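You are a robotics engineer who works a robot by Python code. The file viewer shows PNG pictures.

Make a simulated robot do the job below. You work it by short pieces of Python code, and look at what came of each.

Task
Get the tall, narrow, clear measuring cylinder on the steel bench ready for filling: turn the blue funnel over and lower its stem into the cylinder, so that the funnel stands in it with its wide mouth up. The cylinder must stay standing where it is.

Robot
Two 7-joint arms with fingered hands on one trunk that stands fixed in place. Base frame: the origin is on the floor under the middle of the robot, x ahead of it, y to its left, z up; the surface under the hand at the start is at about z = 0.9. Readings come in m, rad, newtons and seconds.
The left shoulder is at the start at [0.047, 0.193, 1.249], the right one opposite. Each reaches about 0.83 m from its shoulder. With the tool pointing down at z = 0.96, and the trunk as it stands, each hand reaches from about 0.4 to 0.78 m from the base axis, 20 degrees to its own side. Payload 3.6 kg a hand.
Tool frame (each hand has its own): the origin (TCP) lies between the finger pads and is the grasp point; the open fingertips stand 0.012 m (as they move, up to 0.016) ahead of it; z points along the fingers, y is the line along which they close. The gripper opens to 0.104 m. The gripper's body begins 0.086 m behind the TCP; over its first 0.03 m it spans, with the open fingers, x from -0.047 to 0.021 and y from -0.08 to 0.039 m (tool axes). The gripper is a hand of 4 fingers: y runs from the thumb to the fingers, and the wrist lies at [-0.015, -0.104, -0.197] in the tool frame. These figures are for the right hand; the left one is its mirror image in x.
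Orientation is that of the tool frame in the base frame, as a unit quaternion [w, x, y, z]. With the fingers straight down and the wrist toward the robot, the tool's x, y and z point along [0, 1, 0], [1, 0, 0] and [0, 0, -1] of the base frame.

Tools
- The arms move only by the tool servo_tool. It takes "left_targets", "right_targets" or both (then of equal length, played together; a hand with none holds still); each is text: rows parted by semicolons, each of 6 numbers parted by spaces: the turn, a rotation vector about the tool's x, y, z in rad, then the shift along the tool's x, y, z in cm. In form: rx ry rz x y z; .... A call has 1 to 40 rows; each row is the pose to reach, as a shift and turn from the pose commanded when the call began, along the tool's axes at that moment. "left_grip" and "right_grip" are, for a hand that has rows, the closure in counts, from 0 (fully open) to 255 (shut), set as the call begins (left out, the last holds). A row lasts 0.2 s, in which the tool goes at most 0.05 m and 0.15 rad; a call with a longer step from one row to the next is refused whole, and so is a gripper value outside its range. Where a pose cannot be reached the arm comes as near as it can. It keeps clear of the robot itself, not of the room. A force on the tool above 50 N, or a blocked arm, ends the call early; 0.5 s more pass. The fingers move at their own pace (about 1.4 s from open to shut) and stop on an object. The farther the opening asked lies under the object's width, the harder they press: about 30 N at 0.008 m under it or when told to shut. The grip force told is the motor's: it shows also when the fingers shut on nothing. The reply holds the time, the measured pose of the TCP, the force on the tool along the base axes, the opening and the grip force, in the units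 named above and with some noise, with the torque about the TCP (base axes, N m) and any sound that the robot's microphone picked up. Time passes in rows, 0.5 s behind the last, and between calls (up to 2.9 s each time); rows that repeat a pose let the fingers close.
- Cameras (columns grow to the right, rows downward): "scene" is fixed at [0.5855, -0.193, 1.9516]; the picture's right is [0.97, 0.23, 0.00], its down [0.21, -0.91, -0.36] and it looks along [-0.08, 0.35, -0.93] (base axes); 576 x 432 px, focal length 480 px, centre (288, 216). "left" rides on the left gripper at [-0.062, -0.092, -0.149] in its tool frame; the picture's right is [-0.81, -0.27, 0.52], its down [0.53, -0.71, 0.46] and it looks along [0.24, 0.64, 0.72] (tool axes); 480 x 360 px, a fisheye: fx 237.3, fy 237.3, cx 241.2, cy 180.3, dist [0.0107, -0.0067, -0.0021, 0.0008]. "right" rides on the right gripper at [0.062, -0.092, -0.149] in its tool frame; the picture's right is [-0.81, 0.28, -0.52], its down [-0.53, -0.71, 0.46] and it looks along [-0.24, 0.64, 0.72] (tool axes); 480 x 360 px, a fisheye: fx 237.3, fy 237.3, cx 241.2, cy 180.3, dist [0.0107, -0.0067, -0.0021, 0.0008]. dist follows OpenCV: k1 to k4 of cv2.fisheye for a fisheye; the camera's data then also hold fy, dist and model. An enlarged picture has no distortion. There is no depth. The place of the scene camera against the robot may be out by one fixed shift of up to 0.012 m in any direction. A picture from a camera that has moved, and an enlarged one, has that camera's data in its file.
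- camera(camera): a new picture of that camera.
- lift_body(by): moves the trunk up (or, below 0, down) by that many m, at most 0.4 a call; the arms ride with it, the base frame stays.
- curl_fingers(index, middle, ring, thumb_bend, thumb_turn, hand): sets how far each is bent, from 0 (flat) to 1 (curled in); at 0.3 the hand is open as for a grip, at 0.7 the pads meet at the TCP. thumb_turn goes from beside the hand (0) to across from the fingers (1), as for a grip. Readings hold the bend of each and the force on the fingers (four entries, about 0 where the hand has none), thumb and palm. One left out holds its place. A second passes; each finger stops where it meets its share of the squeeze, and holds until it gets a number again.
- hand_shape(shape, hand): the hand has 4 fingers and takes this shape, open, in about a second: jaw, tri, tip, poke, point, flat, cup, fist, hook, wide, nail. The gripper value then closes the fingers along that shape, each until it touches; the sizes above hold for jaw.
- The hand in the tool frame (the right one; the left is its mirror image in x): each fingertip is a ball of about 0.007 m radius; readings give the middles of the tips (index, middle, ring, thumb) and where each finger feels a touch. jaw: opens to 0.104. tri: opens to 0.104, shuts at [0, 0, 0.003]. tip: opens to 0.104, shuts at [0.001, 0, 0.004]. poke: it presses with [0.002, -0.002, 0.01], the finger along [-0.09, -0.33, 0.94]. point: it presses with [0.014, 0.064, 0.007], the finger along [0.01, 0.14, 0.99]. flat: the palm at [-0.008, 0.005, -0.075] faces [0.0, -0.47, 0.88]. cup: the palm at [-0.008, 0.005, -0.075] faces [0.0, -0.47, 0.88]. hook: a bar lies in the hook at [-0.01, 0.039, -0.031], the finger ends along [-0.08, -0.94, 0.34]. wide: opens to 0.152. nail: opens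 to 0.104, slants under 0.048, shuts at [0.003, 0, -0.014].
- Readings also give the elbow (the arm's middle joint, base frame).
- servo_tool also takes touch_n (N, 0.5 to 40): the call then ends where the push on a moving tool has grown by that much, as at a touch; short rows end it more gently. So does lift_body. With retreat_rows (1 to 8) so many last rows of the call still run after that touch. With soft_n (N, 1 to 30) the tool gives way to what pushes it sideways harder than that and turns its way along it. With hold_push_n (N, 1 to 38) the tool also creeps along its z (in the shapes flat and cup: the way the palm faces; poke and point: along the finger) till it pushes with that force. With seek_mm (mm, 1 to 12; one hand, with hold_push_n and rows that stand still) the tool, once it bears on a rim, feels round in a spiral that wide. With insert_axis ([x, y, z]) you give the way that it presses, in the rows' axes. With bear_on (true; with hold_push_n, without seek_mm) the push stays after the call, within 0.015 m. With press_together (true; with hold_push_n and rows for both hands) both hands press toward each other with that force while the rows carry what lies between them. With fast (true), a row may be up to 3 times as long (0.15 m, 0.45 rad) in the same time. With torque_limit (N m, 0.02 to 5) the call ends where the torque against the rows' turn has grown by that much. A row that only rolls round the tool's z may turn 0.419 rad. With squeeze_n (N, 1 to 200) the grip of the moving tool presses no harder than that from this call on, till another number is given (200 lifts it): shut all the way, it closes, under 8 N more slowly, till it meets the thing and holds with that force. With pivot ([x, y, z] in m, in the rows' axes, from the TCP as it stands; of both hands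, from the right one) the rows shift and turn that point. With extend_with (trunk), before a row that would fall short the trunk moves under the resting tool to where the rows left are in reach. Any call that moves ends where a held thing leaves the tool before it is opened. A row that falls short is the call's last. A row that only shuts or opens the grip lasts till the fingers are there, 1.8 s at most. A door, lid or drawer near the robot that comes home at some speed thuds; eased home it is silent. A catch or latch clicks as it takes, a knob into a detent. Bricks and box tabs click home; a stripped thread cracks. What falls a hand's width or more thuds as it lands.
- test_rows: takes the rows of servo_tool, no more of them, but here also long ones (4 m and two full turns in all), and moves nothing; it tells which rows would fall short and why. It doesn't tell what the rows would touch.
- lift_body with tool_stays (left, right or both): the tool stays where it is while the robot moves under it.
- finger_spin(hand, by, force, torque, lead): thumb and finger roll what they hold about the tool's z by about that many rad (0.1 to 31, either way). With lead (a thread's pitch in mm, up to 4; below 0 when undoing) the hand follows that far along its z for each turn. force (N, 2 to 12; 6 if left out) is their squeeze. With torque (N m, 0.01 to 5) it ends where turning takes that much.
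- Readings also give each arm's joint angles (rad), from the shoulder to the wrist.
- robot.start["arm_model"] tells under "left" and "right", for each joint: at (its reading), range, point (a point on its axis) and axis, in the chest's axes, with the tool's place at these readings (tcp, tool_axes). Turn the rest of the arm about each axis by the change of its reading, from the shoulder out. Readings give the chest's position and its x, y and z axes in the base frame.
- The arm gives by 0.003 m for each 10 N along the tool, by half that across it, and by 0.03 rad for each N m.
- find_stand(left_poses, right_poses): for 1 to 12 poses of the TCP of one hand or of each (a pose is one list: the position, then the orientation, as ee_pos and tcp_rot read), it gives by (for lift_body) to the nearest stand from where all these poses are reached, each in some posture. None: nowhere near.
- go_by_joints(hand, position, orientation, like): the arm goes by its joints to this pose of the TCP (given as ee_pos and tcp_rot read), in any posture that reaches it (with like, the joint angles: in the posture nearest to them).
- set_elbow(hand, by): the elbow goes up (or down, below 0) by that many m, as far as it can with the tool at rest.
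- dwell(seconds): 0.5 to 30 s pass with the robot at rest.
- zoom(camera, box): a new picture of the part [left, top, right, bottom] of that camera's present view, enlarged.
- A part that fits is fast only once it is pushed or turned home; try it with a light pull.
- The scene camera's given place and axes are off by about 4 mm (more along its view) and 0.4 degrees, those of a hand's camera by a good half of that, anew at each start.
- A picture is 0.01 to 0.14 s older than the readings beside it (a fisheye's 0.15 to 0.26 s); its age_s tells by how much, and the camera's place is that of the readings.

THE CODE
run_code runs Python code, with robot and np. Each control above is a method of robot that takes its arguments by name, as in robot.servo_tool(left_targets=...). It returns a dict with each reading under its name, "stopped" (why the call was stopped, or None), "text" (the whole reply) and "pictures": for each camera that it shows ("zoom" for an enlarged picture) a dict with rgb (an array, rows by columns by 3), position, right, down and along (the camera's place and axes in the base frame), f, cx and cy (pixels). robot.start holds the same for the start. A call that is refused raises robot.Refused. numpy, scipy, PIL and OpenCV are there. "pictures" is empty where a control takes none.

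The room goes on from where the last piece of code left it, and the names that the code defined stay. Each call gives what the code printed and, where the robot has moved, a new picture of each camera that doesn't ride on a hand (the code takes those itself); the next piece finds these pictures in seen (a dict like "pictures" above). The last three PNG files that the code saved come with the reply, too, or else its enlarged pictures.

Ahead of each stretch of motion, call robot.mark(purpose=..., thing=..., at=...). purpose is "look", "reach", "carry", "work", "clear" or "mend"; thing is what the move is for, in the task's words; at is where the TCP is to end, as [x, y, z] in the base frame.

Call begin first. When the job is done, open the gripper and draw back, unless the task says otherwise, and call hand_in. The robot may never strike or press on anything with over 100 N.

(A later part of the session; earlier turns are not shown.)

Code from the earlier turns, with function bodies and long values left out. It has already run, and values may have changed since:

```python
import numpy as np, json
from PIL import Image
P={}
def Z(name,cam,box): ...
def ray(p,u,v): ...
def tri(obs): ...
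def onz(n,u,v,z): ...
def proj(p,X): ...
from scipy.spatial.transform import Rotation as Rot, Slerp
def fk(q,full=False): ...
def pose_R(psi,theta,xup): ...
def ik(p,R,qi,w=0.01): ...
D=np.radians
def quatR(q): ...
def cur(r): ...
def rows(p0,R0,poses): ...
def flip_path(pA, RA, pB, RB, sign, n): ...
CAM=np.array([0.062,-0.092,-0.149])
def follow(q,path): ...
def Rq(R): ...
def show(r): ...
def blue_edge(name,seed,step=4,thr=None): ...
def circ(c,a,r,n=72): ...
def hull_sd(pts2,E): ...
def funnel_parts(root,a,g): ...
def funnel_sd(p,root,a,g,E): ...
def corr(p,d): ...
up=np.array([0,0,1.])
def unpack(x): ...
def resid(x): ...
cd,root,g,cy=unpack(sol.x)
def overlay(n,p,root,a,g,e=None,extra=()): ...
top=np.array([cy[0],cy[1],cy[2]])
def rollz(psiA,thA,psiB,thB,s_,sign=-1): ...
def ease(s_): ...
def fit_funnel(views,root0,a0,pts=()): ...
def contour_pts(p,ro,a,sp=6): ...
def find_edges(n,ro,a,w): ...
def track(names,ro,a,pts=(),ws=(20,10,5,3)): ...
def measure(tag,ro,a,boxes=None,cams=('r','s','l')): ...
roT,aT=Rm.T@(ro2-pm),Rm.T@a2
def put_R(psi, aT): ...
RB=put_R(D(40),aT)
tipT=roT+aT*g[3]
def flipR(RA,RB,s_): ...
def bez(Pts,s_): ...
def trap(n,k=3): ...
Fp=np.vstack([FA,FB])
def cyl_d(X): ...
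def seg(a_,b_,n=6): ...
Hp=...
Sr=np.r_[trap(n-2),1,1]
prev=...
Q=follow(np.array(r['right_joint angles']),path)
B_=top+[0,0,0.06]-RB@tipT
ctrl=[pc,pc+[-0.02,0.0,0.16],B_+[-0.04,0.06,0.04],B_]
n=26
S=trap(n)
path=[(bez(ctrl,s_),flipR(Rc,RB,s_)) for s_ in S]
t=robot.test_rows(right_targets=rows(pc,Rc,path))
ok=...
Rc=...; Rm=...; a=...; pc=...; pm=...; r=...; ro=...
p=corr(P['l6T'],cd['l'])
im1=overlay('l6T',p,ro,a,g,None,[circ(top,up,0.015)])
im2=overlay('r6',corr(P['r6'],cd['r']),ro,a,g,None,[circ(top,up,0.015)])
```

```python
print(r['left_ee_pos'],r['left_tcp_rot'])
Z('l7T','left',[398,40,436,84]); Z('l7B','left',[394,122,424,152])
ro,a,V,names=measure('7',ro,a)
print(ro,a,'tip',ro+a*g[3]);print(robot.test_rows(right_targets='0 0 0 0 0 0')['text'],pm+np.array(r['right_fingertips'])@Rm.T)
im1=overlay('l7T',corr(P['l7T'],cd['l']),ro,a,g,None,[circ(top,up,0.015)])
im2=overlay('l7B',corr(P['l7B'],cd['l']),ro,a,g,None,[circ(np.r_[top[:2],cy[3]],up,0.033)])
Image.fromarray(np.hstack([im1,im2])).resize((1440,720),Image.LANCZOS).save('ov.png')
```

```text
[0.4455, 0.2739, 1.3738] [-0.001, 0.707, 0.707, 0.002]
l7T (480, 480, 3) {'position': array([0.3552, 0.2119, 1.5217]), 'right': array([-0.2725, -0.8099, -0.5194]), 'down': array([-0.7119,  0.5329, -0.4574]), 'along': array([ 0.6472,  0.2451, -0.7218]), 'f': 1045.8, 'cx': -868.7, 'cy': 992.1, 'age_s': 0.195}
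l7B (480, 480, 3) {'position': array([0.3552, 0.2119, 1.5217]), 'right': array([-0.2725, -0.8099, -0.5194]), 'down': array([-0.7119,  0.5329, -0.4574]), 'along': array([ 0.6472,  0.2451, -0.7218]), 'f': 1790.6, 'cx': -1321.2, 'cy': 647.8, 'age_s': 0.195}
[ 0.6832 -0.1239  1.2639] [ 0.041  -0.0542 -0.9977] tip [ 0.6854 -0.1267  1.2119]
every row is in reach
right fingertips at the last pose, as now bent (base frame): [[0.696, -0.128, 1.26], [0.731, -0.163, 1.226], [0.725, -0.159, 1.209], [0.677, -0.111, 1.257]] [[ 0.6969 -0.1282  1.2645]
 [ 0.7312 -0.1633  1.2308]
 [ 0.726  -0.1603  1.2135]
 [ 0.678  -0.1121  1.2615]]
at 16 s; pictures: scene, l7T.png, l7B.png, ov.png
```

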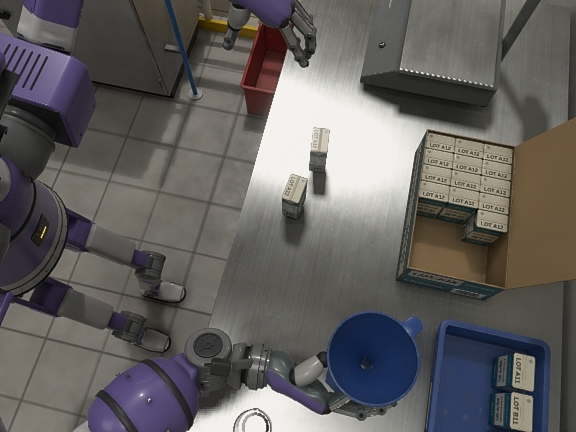

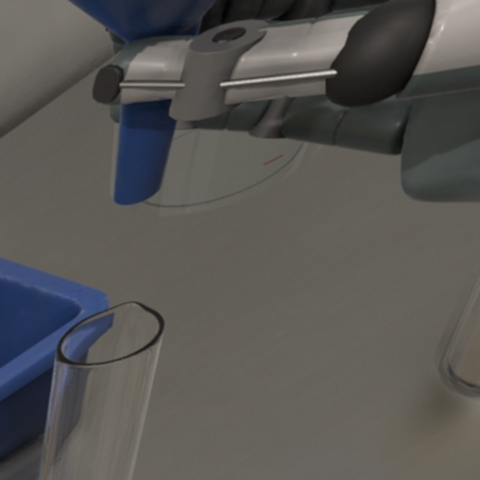

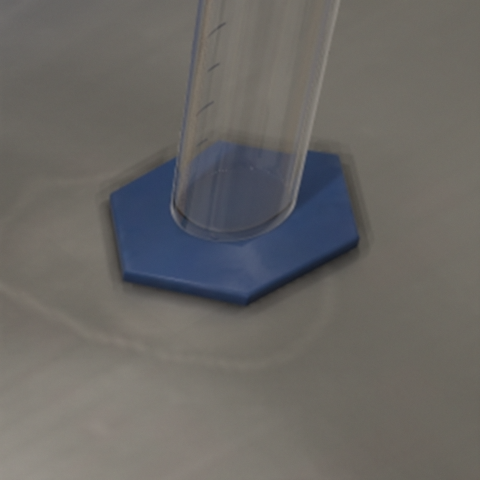

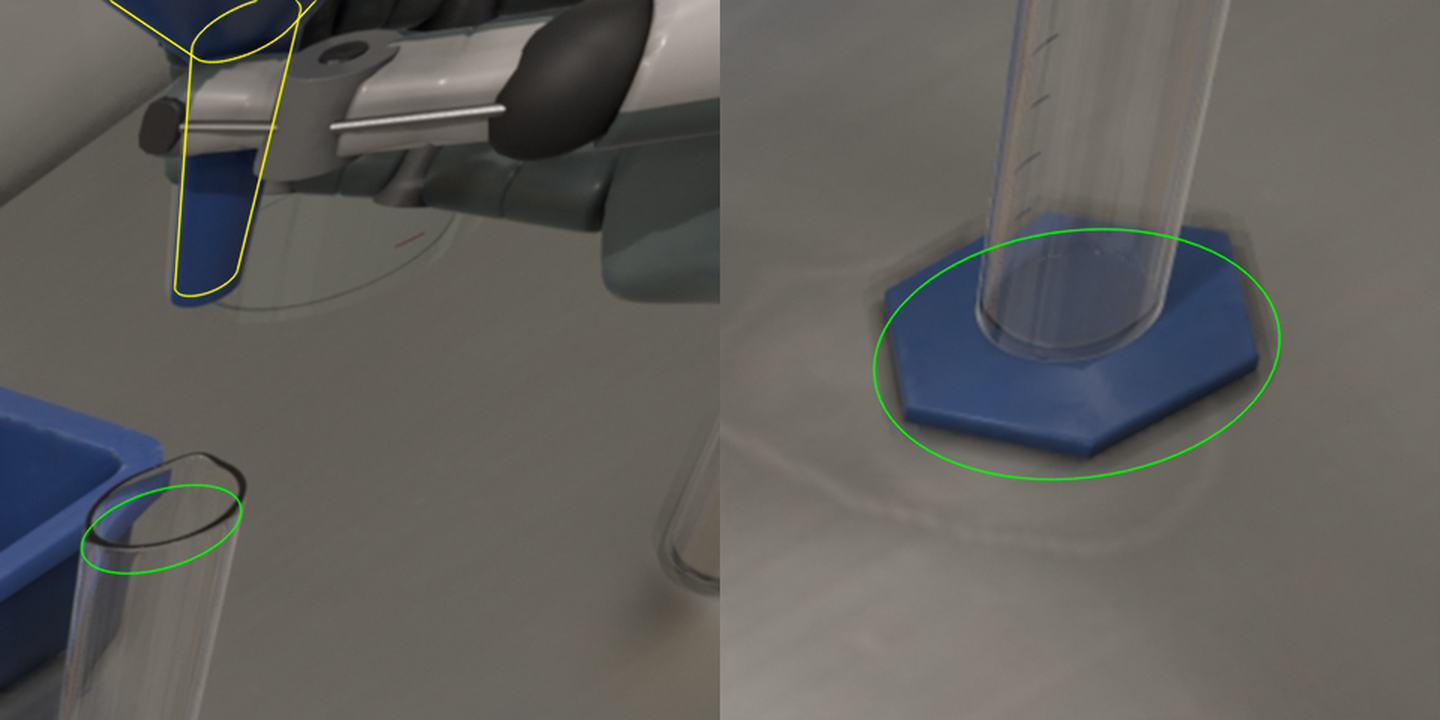

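```python
ro_r,a_r,_=track(['r7'],ro,a);roT,aT=Rm.T@(ro_r-pm),Rm.T@a_r;print(roT,aT,Rm.T@(ro-pm),Rm.T@a)
roT=(roT+Rm.T@(ro-pm))/2;aT=aT+Rm.T@a;aT/=np.linalg.norm(aT)
RB=put_R(D(40),aT);tipT=roT+aT*g[3];B_=top+[0,0,0.018]-RB@tipT
sl=Slerp([0,1],Rot.from_matrix([Rc,RB]))
path=[(pc+(B_-pc)*ease(s_),sl(ease(s_)).as_matrix()) for s_ in np.linspace(0,1,7)[1:]]
path+=path[-1:]*2
robot.mark(purpose='carry',thing='blue funnel',at=[float(v) for v in B_])
r=robot.servo_tool(right_targets=rows(pc,Rc,path));show(r);print(r['left_ee_pos'])
pc,Rc=B_.copy(),RB.copy();pm,Rm=cur(r);print('err',pm-pc,Rot.from_matrix(Rc.T@Rm).as_rotvec())
ro,a,V,names=measure('8',pm+Rm@roT,Rm@aT)
print(ro,a,'in tool',Rm.T@(ro-pm),Rm.T@a,'tip',ro+a*g[3],'mouth',top)
Z('l8T','left',[398,46,430,82])
ims=[overlay(n,corr(P[n],cd[n[0]]),ro,a,g,V.get(n),[circ(top,up,0.015)])[:432,:480] for n in names+['l8T']]
Image.fromarray(np.vstack([np.hstack(ims[:2]),np.hstack(ims[2:])])).save('ov.png')
```

```text
[0.0045 0.0044 0.0004] [-0.9032  0.3543 -0.2423] [ 0.0041  0.0032 -0.0012] [-0.8997  0.3611 -0.2453]
t: 18.0
right_ee_pos: [0.6819, -0.1206, 1.2173]
right_tcp_rot: [-0.405, 0.607, 0.1, 0.677]
right_wrist_force: [0.1, 0.7, -0.8]
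right_mean force: [-0.13, -0.13, -0.66]
right_moment: [0.0, -0.01, -0.02]
right_width: 0.0103
right_gripper_force: 10.0
right_shape: fingers
right_bend: [0.61, 0.22, 0.22, 0.7, 1.0]
right_finger forces: [9.6, 0.0, 0.0, 0.1, 9.9, 0.0]
right_fingertips: [[0.0065, 0.0151, 0.0064], [-0.0104, 0.072, 0.0019], [-0.0277, 0.0716, -0.0043], [-0.0028, -0.0076, 0.0016]]
right_touch: [[0.0051, 0.0125, 0.0022], -, -, [0.0012, -0.0041, 0.0023]]
right_joint angles: [2.196, 0.696, -2.152, 1.78, -0.159, -0.942, -2.18]
right_elbow: [0.2955, -0.3741, 1.3067]
right joints allow a turn about the tool's z of: [6.109, -2.269]
trunk travel left (down, up): [-0.475, 0.061]
chest position: [0.0269, 0.0003, 1.2581]
chest axes: [[0.9432, 0.0, -0.3322], [0.0, 1.0, 0.0], [0.3322, 0.0, 0.9432]]
[0.4483, 0.2749, 1.3717]
err [-0.0002 -0.0002 -0.0002] [ 0.0038 -0.0016 -0.0008]
[ 0.6842 -0.1254  1.2209] [ 0.0094  0.0014 -1.    ] in tool [ 0.0055  0.0034 -0.0004] [-0.9021  0.3613 -0.2359] tip [ 0.6847 -0.1254  1.1688] mouth [ 0.6847 -0.125   1.1498]
l8T (480, 480, 3) {'position': array([0.3578, 0.2116, 1.5194]), 'right': array([-0.2754, -0.8105, -0.5169]), 'down': array([-0.7133,  0.5328, -0.4554]), 'along': array([ 0.6445,  0.2432, -0.7249]), 'f': 1315.5, 'cx': -1096.2, 'cy': 1144.0, 'age_s': 0.216}
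at 18 s; pictures: scene, l8T.png, ov.png
```

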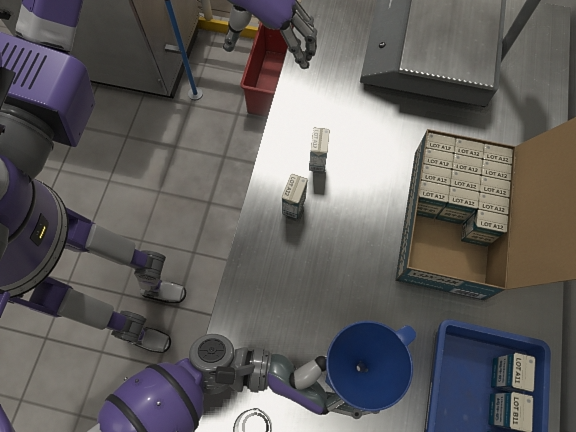

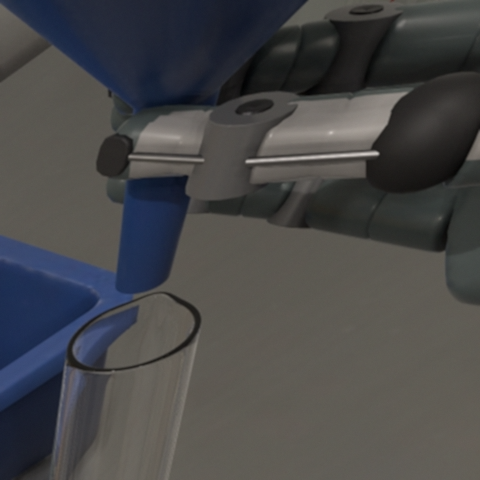

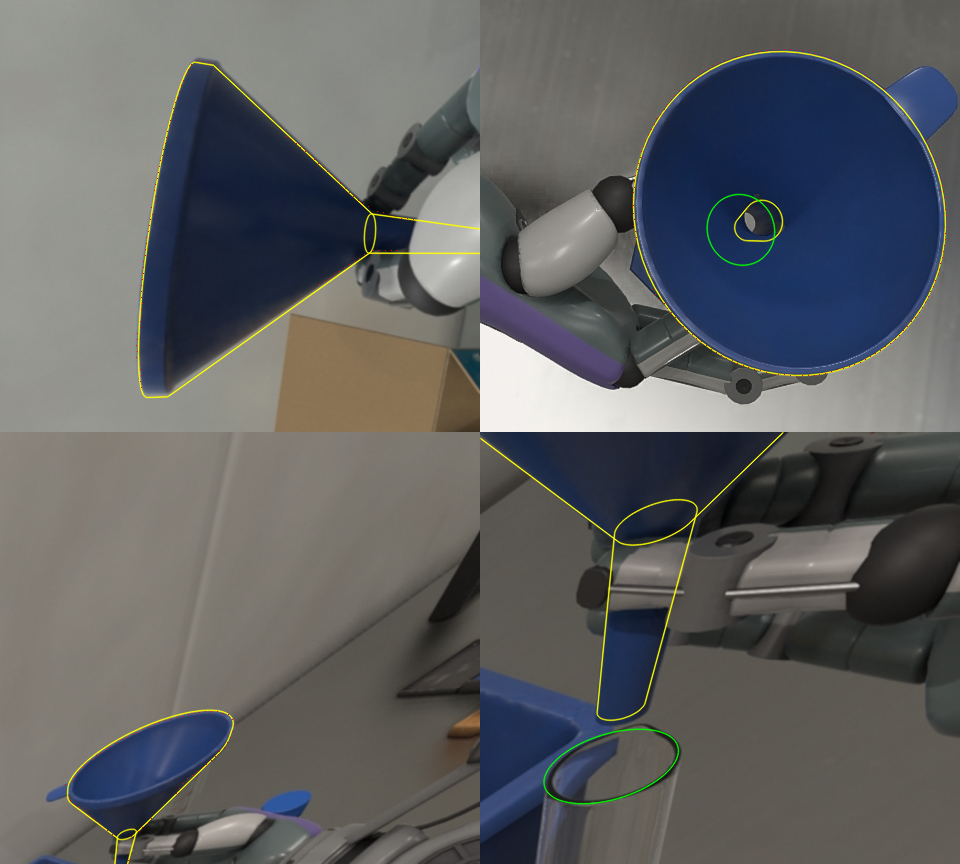

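```python
side=-Rm[:,1].copy();side[2]=0;side/=np.linalg.norm(side)
off=top-(ro+a*0.035);off[2]=0
B_=pc+off+side*0.0015+[0,0,-0.052];print(B_)
robot.mark(purpose='carry',thing='blue funnel',at=[float(v) for v in B_])
path=[(pc+(B_-pc)*s_,Rc) for s_ in trap(11,2)]
r=robot.servo_tool(right_targets=rows(pc,Rc,path),touch_n=3);show(r);print(r['stopped'])
pc=B_.copy();pm,Rm=cur(r);print('err',pm-pc)
ro,a,V,names=measure('9',pm+Rm@roT,Rm@aT)
print(ro,a,'in tool',Rm.T@(ro-pm),Rm.T@a,'tip',ro+a*g[3],'mouth',top)
Z('l9T','left',[396,54,428,88])
ims=[overlay(n,corr(P[n],cd[n[0]]),ro,a,g,V.get(n),[circ(top,up,0.015)])[:432,:480] for n in names+['l9T']]
Image.fromarray(np.vstack([np.hstack(ims[:2]),np.hstack(ims[2:])])).save('ov.png')
```

```text
[ 0.6812 -0.1189  1.1655]
t: 20.8
right_ee_pos: [0.6804, -0.1185, 1.1656]
right_tcp_rot: [-0.405, 0.607, 0.1, 0.677]
right_wrist_force: [-0.4, 0.1, -0.9]
right_moment: [0.02, 0.0, 0.0]
right_width: 0.0102
right_gripper_force: 9.3
right_shape: fingers
right_bend: [0.61, 0.22, 0.22, 0.7, 1.0]
right_finger forces: [9.5, 0.1, 0.0, 0.1, 9.8, 0.0]
right_fingertips: [[0.0065, 0.0151, 0.0064], [-0.0104, 0.072, 0.0019], [-0.0277, 0.0716, -0.0043], [-0.0028, -0.0076, 0.0016]]
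right_touch: [[0.0052, 0.0127, 0.0018], -, -, [0.0005, -0.0028, 0.0022]]
right_joint angles: [2.066, 0.67, -2.15, 1.735, -0.283, -0.986, -2.108]
right_elbow: [0.3042, -0.3644, 1.276]
right joints allow a turn about the tool's z of: [6.283, -2.269]
trunk travel left (down, up): [-0.475, 0.061]
chest position: [0.0268, 0.0003, 1.2581]
chest axes: [[0.9432, 0.0, -0.3322], [0.0, 1.0, 0.0], [0.3322, 0.0, 0.9432]]
None
err [-0.0008  0.0004  0.0001]
[ 0.6831 -0.1227  1.1697] [ 0.0078  0.0056 -1.    ] in tool [0.0057 0.0031 0.0004] [-0.904   0.3576 -0.2344] tip [ 0.6835 -0.1224  1.1176] mouth [ 0.6847 -0.125   1.1498]
l9T (480, 480, 3) {'position': array([0.3577, 0.2115, 1.5194]), 'right': array([-0.2754, -0.8105, -0.517 ]), 'down': array([-0.7133,  0.5329, -0.4553]), 'along': array([ 0.6446,  0.2433, -0.7248]), 'f': 1410.6, 'cx': -1144.6, 'cy': 1129.9, 'age_s': 0.214}
at 21 s; pictures: scene, l9T.png, ov.png
```

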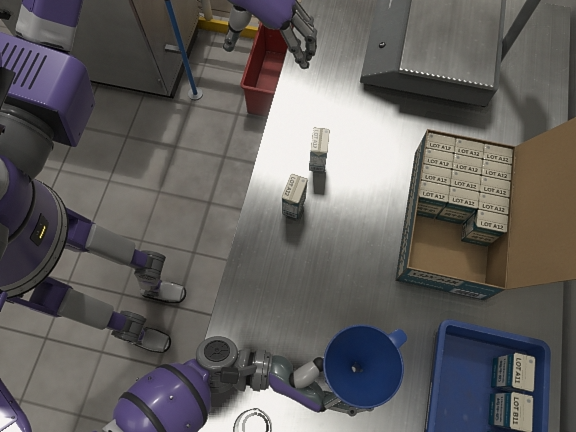

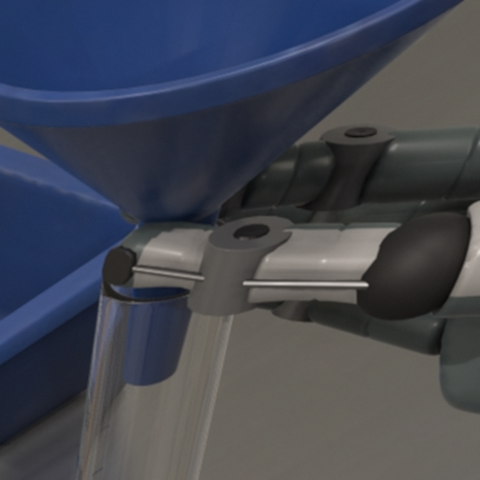

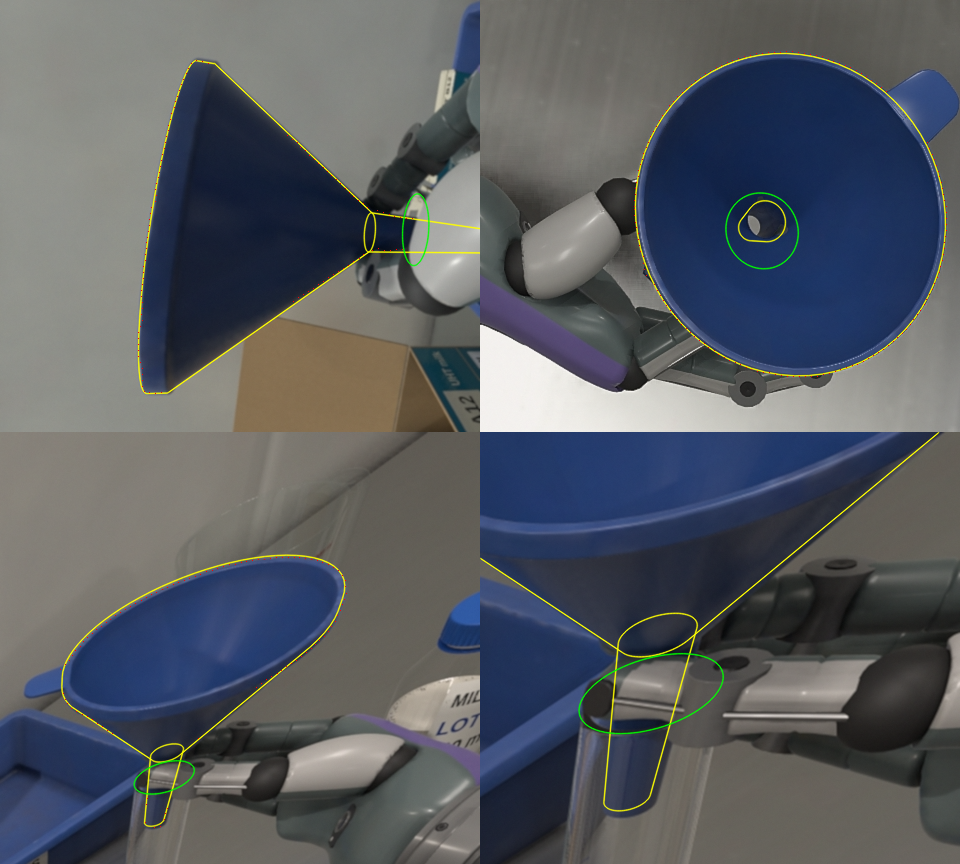

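```python
robot.mark(purpose='carry',thing='blue funnel',at=[float(v) for v in pc])
r=robot.curl_fingers(index=0.5,thumb_bend=0.32,hand='right');show(r)
pm,Rm=cur(r)
Z('l10','left',[385,40,445,150]);Z('r10','right',[90,110,290,310]);Z('s10','scene',[310,315,420,420])
```

```text
t: 21.7
right_ee_pos: [0.6804, -0.1184, 1.1657]
right_tcp_rot: [-0.405, 0.607, 0.1, 0.677]
right_wrist_force: [0.5, 0.3, -0.1]
right_mean force: [-0.13, -0.3, -0.16]
right_moment: [-0.02, 0.01, 0.0]
right_width: 0.0703
right_gripper_force: 0.2
right_shape: fingers
right_bend: [0.49, 0.22, 0.22, 0.34, 1.0]
right_finger forces: [0.2, 0.1, 0.0, 0.1, 0.0, 0.0]
right_fingertips: [[0.0056, 0.0302, 0.0068], [-0.0104, 0.072, 0.0019], [-0.0277, 0.0716, -0.0043], [-0.009, -0.0533, 0.0023]]
right_joint angles: [2.068, 0.67, -2.15, 1.735, -0.281, -0.986, -2.108]
right_elbow: [0.3042, -0.3644, 1.276]
trunk travel left (down, up): [-0.475, 0.061]
chest position: [0.0269, 0.0003, 1.2581]
chest axes: [[0.9432, 0.0, -0.3322], [0.0, 1.0, 0.0], [0.3322, 0.0, 0.9432]]
l10 (480, 480, 3) {'position': array([0.3578, 0.2115, 1.5194]), 'right': array([-0.2755, -0.8105, -0.517 ]), 'down': array([-0.7133,  0.5329, -0.4552]), 'along': array([ 0.6445,  0.2433, -0.7249]), 'f': 584.9, 'cx': -374.3, 'cy': 565.6, 'age_s': 0.193}
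r10 (480, 480, 3) {'position': array([ 0.5121, -0.1769,  1.2178]), 'right': array([-0.249 , -0.1576, -0.9556]), 'down': array([-0.1723,  0.9782, -0.1164]), 'along': array([ 0.953 ,  0.1357, -0.2707]), 'f': 446.1, 'cx': 375.6, 'cy': 158.2, 'age_s': 0.189}
s10 (432, 576, 3) {'position': array([ 0.5855, -0.193 ,  1.9516]), 'right': array([0.9739, 0.2271, 0.    ]), 'down': array([ 0.2122, -0.9101, -0.3559]), 'along': array([-0.0808,  0.3466, -0.9345]), 'f': 1976.2, 'cx': -28.8, 'cy': -407.3, 'age_s': 0.098}
at 22 s; pictures: scene, l10.png, r10.png, s10.png
```

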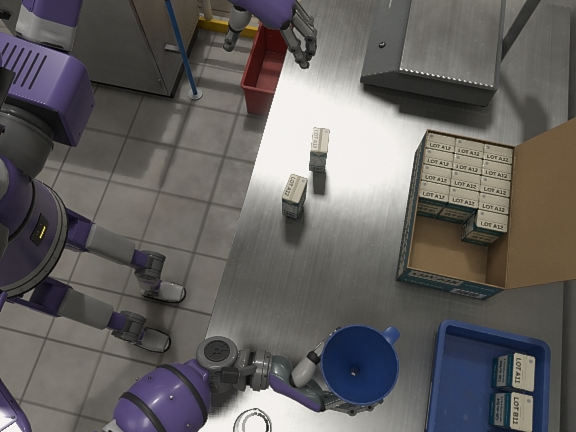

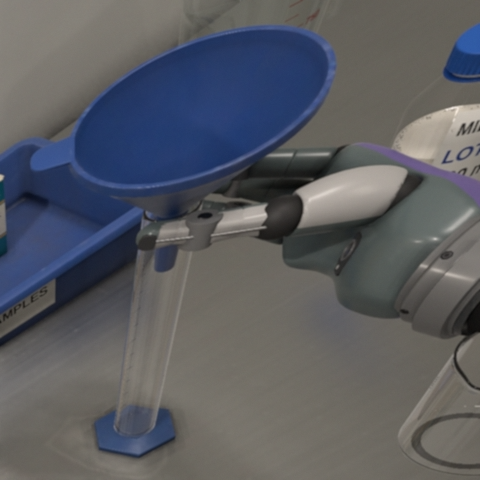

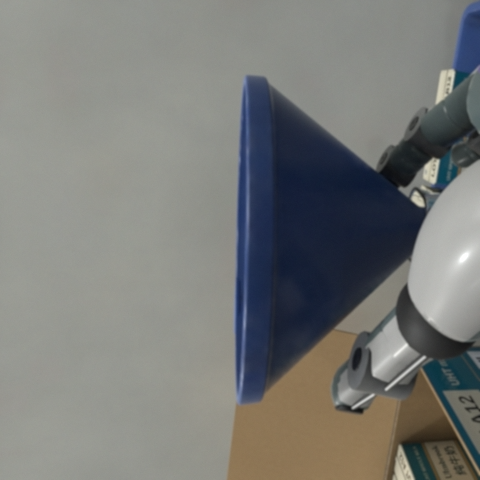

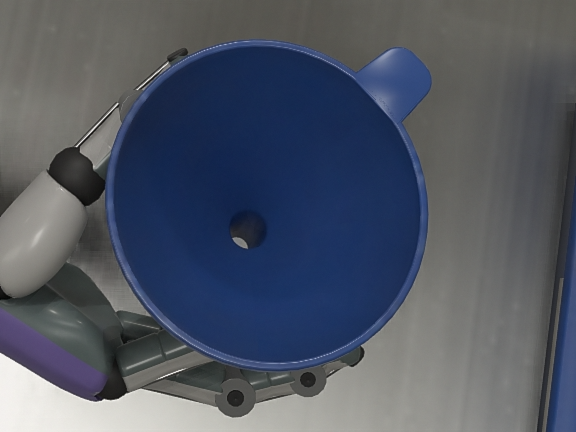

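```python
ro,a,V,names=measure('11',top+[0,0,-0.005],-up)
ro,a,V=track(names,ro,a)
print(ro,a,'tilt',np.degrees(np.arccos(-a[2])),'tip',ro+a*g[3])
tips=pm+np.array(r['right_fingertips'])@Rm.T
def cone_d(X,ro,a):
    d=X-ro;h=-(d@a);rad=np.linalg.norm(d+np.outer(h,a),axis=1);al=np.arctan((g[0]-g[4])/g[2])
    return (rad-g[4])*np.cos(al)-h*np.sin(al)
print(cone_d(tips,ro,a)-0.007,np.linalg.norm(tips[:,:2]-top[:2],axis=1),tips[:,2])
Z('l11T','left',[396,54,428,88])
ims=[overlay(n,corr(P[n],cd[n[0]]),ro,a,g,V.get(n),[circ(top,up,0.015)])[:432,:480] for n in names+['l11T']]
Image.fromarray(np.vstack([np.hstack(ims[:2]),np.hstack(ims[2:])])).save('ov.png')
```

```text
[ 0.6833 -0.1252  1.1482] [ 0.0552 -0.0778 -0.9954] tilt 5.473410764439094 tip [ 0.6862 -0.1292  1.0963]
[0.0011 0.0447 0.0475 0.0121] [0.0241 0.0566 0.0496 0.0606] [1.1617 1.1311 1.1142 1.1771]
l11T (480, 480, 3) {'position': array([0.3578, 0.2115, 1.5194]), 'right': array([-0.2755, -0.8105, -0.517 ]), 'down': array([-0.7133,  0.5329, -0.4552]), 'along': array([ 0.6445,  0.2433, -0.7249]), 'f': 1410.6, 'cx': -1144.6, 'cy': 1129.9, 'age_s': 0.193}
at 22 s; pictures: l11T.png, ov.png
```

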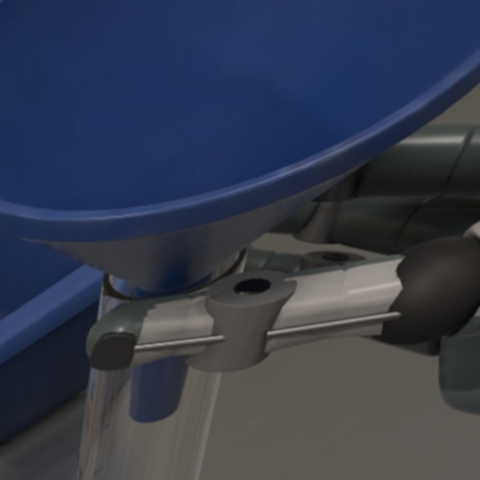

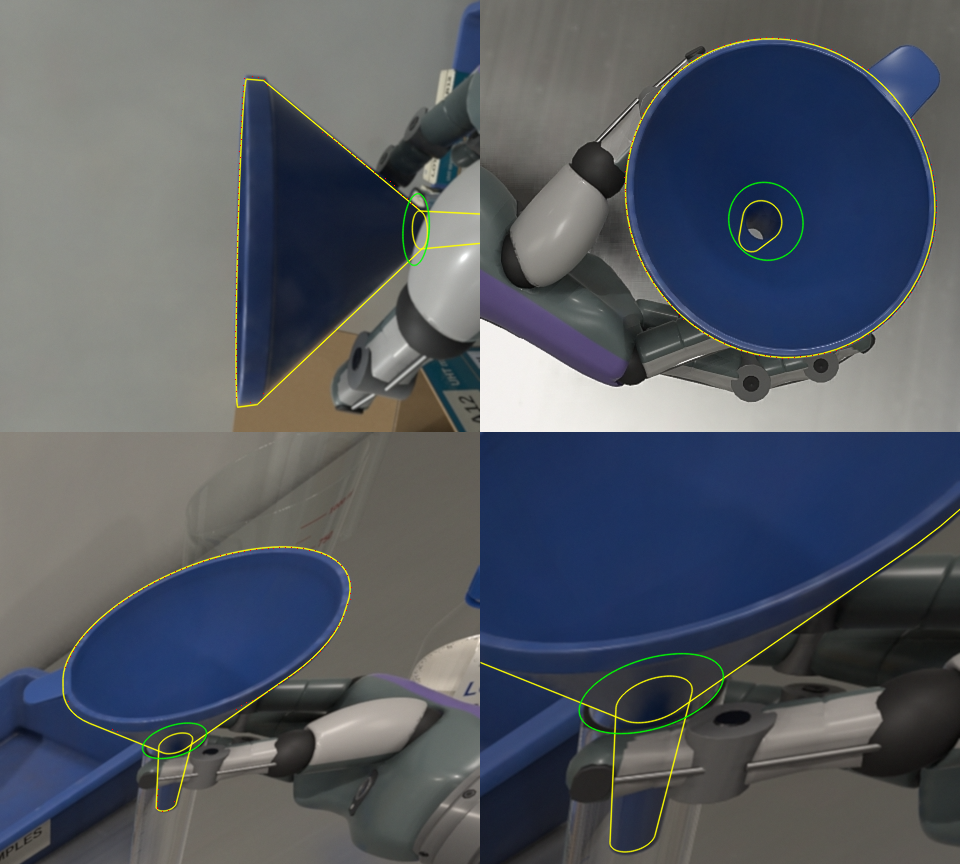

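```python
robot.mark(purpose='clear',thing='blue funnel',at=[float(v) for v in pc])
r=robot.curl_fingers(index=0.3,hand='right');show(r)
pm,Rm=cur(r)
ro,a,V,names=measure('12',ro,a)
print(ro,a,'tilt',np.degrees(np.arccos(-a[2])),'tip',ro+a*g[3])
tips=pm+np.array(r['right_fingertips'])@Rm.T
print(cone_d(tips,ro,a)-0.007)
Z('l12W','left',[385,40,445,150])
ims=[overlay(n,corr(P[n],cd[n[0]]),ro,a,g,V.get(n),[circ(top,up,0.015),circ(np.r_[top[:2],cy[3]],up,0.033)])[:432,:480] for n in names]
Image.fromarray(np.hstack(ims)).save('ov.png')
# way back: straight out of the fingers' gap, level
h=Rm[:,2].copy();h[2]=0;h/=np.linalg.norm(h)
Th=np.vstack([seg([-0.005,-0.035,-0.06],[-0.008,-0.05,-0.02]),seg([-0.008,-0.05,-0.02],r['right_fingertips'][3]),seg([0.008,0.028,-0.07],[0.006,0.055,-0.04]),seg([0.006,0.055,-0.04],r['right_fingertips'][0])])
for dz in(0,-0.02,-0.03):
    print(dz,[round(float(cone_d(pm+(-h*0.11+[0,0,dz])*s_+Th@Rm.T,ro,a).min()-0.009),4) for s_ in np.linspace(0,1,8)])
```

```text
t: 22.8
right_ee_pos: [0.6803, -0.1184, 1.1657]
right_tcp_rot: [-0.405, 0.607, 0.1, 0.677]
right_wrist_force: [-0.3, -0.4, -0.3]
right_mean force: [0.06, -0.03, -0.24]
right_moment: [0.02, 0.03, -0.03]
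right_width: 0.0988
right_gripper_force: 0.0
right_shape: fingers
right_bend: [0.31, 0.22, 0.22, 0.32, 1.0]
right_finger forces: [0.0, 0.1, 0.0, 0.0, 0.0, 0.0]
right_fingertips: [[0.0059, 0.0584, 0.0025], [-0.0104, 0.072, 0.0019], [-0.0277, 0.0716, -0.0043], [-0.009, -0.0547, 0.0018]]
right_joint angles: [2.068, 0.67, -2.15, 1.735, -0.281, -0.986, -2.108]
right_elbow: [0.3061, -0.3698, 1.2746]
trunk travel left (down, up): [-0.475, 0.061]
chest position: [0.0268, 0.0003, 1.2581]
chest axes: [[0.9432, 0.0, -0.3322], [0.0, 1.0, 0.0], [0.3322, 0.0, 0.9432]]
[ 0.685  -0.1255  1.1469] [ 0.0273 -0.0569 -0.998 ] tilt 3.620240912282115 tip [ 0.6864 -0.1285  1.0949]
[0.0252 0.0421 0.0455 0.0152]
l12W (480, 480, 3) {'position': array([0.3577, 0.2115, 1.5194]), 'right': array([-0.2754, -0.8105, -0.517 ]), 'down': array([-0.7133,  0.5329, -0.4553]), 'along': array([ 0.6445,  0.2433, -0.7249]), 'f': 584.9, 'cx': -374.3, 'cy': 565.6, 'age_s': 0.213}
0 [0.0132, 0.015, 0.0199, 0.0269, 0.0356, 0.0454, 0.0559, 0.067]
-0.02 [0.0132, 0.0169, 0.0235, 0.0323, 0.0427, 0.0541, 0.0663, 0.079]
-0.03 [0.0132, 0.0178, 0.0253, 0.0349, 0.0462, 0.0585, 0.0715, 0.0851]
at 23 s; pictures: scene, l12W.png, ov.png
```

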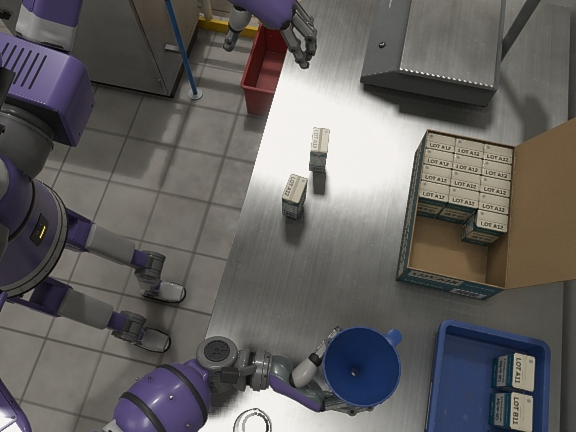

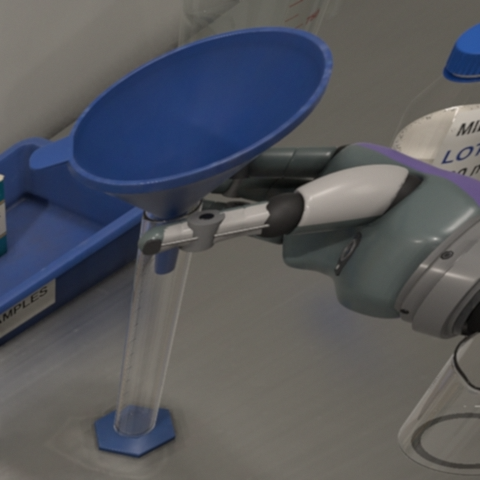

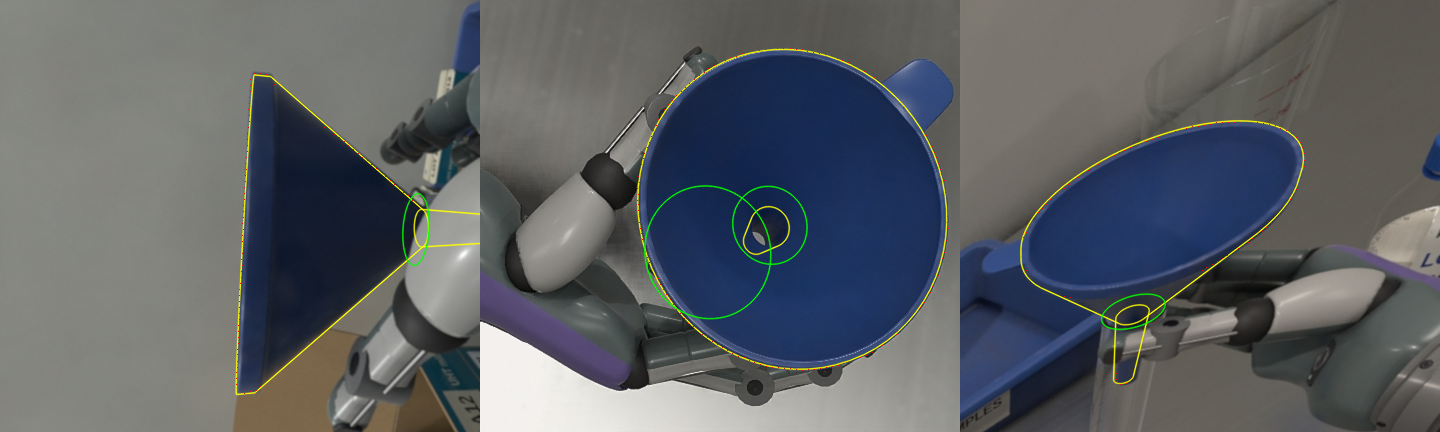

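```python
E_=pc-h*0.14+[0,0,0.02]
ctrl=[pc,pc-h*0.06,pc-h*0.12,E_]
path=[(bez(ctrl,s_),Rc) for s_ in trap(8,3)]
t=robot.test_rows(right_targets=rows(pc,Rc,path));print(t['text'])
if 'every row' in t['text']:
    robot.mark(purpose='clear',thing='blue funnel',at=[float(v) for v in E_])
    r=robot.servo_tool(right_targets=rows(pc,Rc,path));show(r);pc=E_.copy()
    ro,a,V,names=measure('13',ro,a,cams=('s','l'))
    print(ro,a,'tilt',np.degrees(np.arccos(-a[2])),'tip',ro+a*g[3])
    Z('l13W','left',[385,40,445,150]);Z('l13B','left',[394,122,424,152]);Z('r13','right',[130,130,330,330])
    Image.fromarray(overlay('l13B',corr(P['l13B'],cd['l']),ro,a,g,None,[circ(np.r_[top[:2],cy[3]],up,0.033)])).save('l13B.png')
```

```text
every row is in reach
right fingertips at the last pose, as now bent (base frame): [[0.615, -0.248, 1.171], [0.622, -0.25, 1.15], [0.616, -0.246, 1.134], [0.538, -0.168, 1.198]]
t: 24.8
right_ee_pos: [0.574, -0.2076, 1.1853]
right_tcp_rot: [-0.404, 0.607, 0.1, 0.677]
right_wrist_force: [-0.9, -0.2, 0.0]
right_moment: [0.02, -0.02, -0.02]
right_width: 0.1001
right_gripper_force: 0.0
right_shape: fingers
right_bend: [0.3, 0.22, 0.22, 0.34, 1.0]
right_finger forces: [0.0, 0.0, 0.0, 0.0, 0.1, 0.0]
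right_fingertips: [[0.0059, 0.0584, 0.0025], [-0.0104, 0.072, 0.0019], [-0.0277, 0.0716, -0.0043], [-0.0079, -0.0562, 0.0017]]
right_joint angles: [2.133, 1.175, -2.14, 2.187, -0.387, -0.946, -2.278]
right_elbow: [0.1899, -0.4701, 1.2638]
right joints allow a turn about the tool's z of: [1.047, -1.745]
trunk travel left (down, up): [-0.475, 0.061]
chest position: [0.029, 0.0004, 1.2552]
chest axes: [[0.9409, 0.0, -0.3387], [0.0, 1.0, 0.0], [0.3387, 0.0, 0.9409]]
[ 0.6836 -0.1244  1.1469] [ 0.0036 -0.0418 -0.9991] tilt 2.407163004274594 tip [ 0.6838 -0.1266  1.0948]
l13W (480, 480, 3) {'position': array([0.3578, 0.2115, 1.5194]), 'right': array([-0.2754, -0.8105, -0.517 ]), 'down': array([-0.7132,  0.5329, -0.4554]), 'along': array([ 0.6446,  0.2432, -0.7248]), 'f': 584.9, 'cx': -374.3, 'cy': 565.6, 'age_s': 0.218}
l13B (480, 480, 3) {'position': array([0.3578, 0.2115, 1.5194]), 'right': array([-0.2754, -0.8105, -0.517 ]), 'down': array([-0.7132,  0.5329, -0.4554]), 'along': array([ 0.6446,  0.2432, -0.7248]), 'f': 1790.6, 'cx': -1321.2, 'cy': 647.8, 'age_s': 0.218}
r13 (480, 480, 3) {'position': array([ 0.405 , -0.2684,  1.2373]), 'right': array([-0.2502, -0.1582, -0.9551]), 'down': array([-0.1744,  0.9778, -0.1163]), 'along': array([ 0.9523,  0.1375, -0.2723]), 'f': 456.7, 'cx': 270.9, 'cy': 110.5, 'age_s': 0.18}
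at 25 s; pictures: scene, l13W.png, r13.png, l13B.png
```

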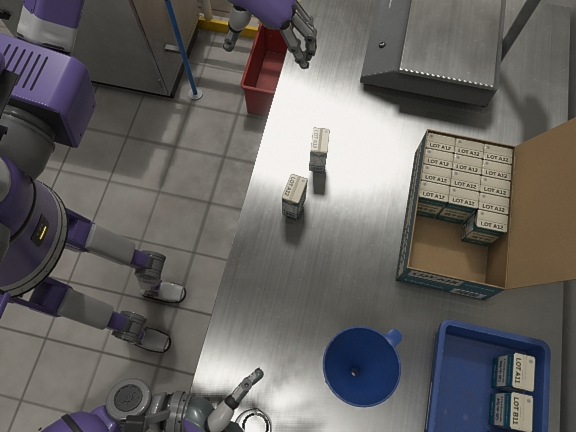

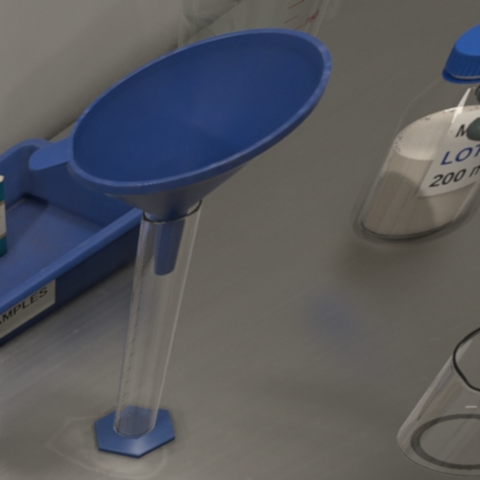

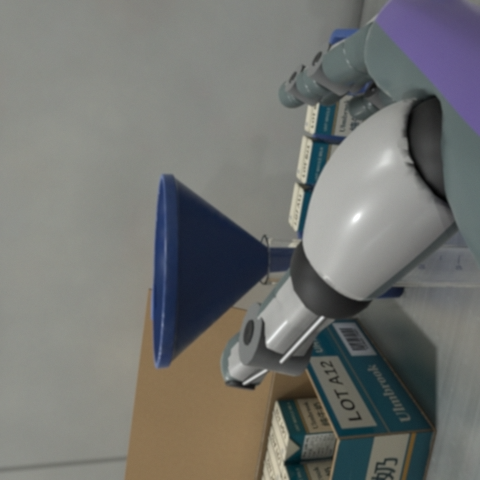

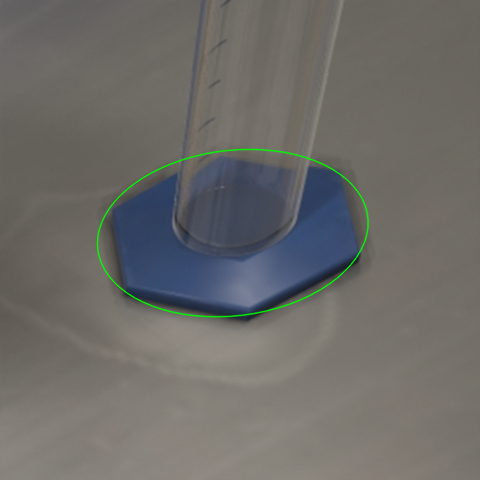

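Request:
hand_in()

```text
Handed in.
```

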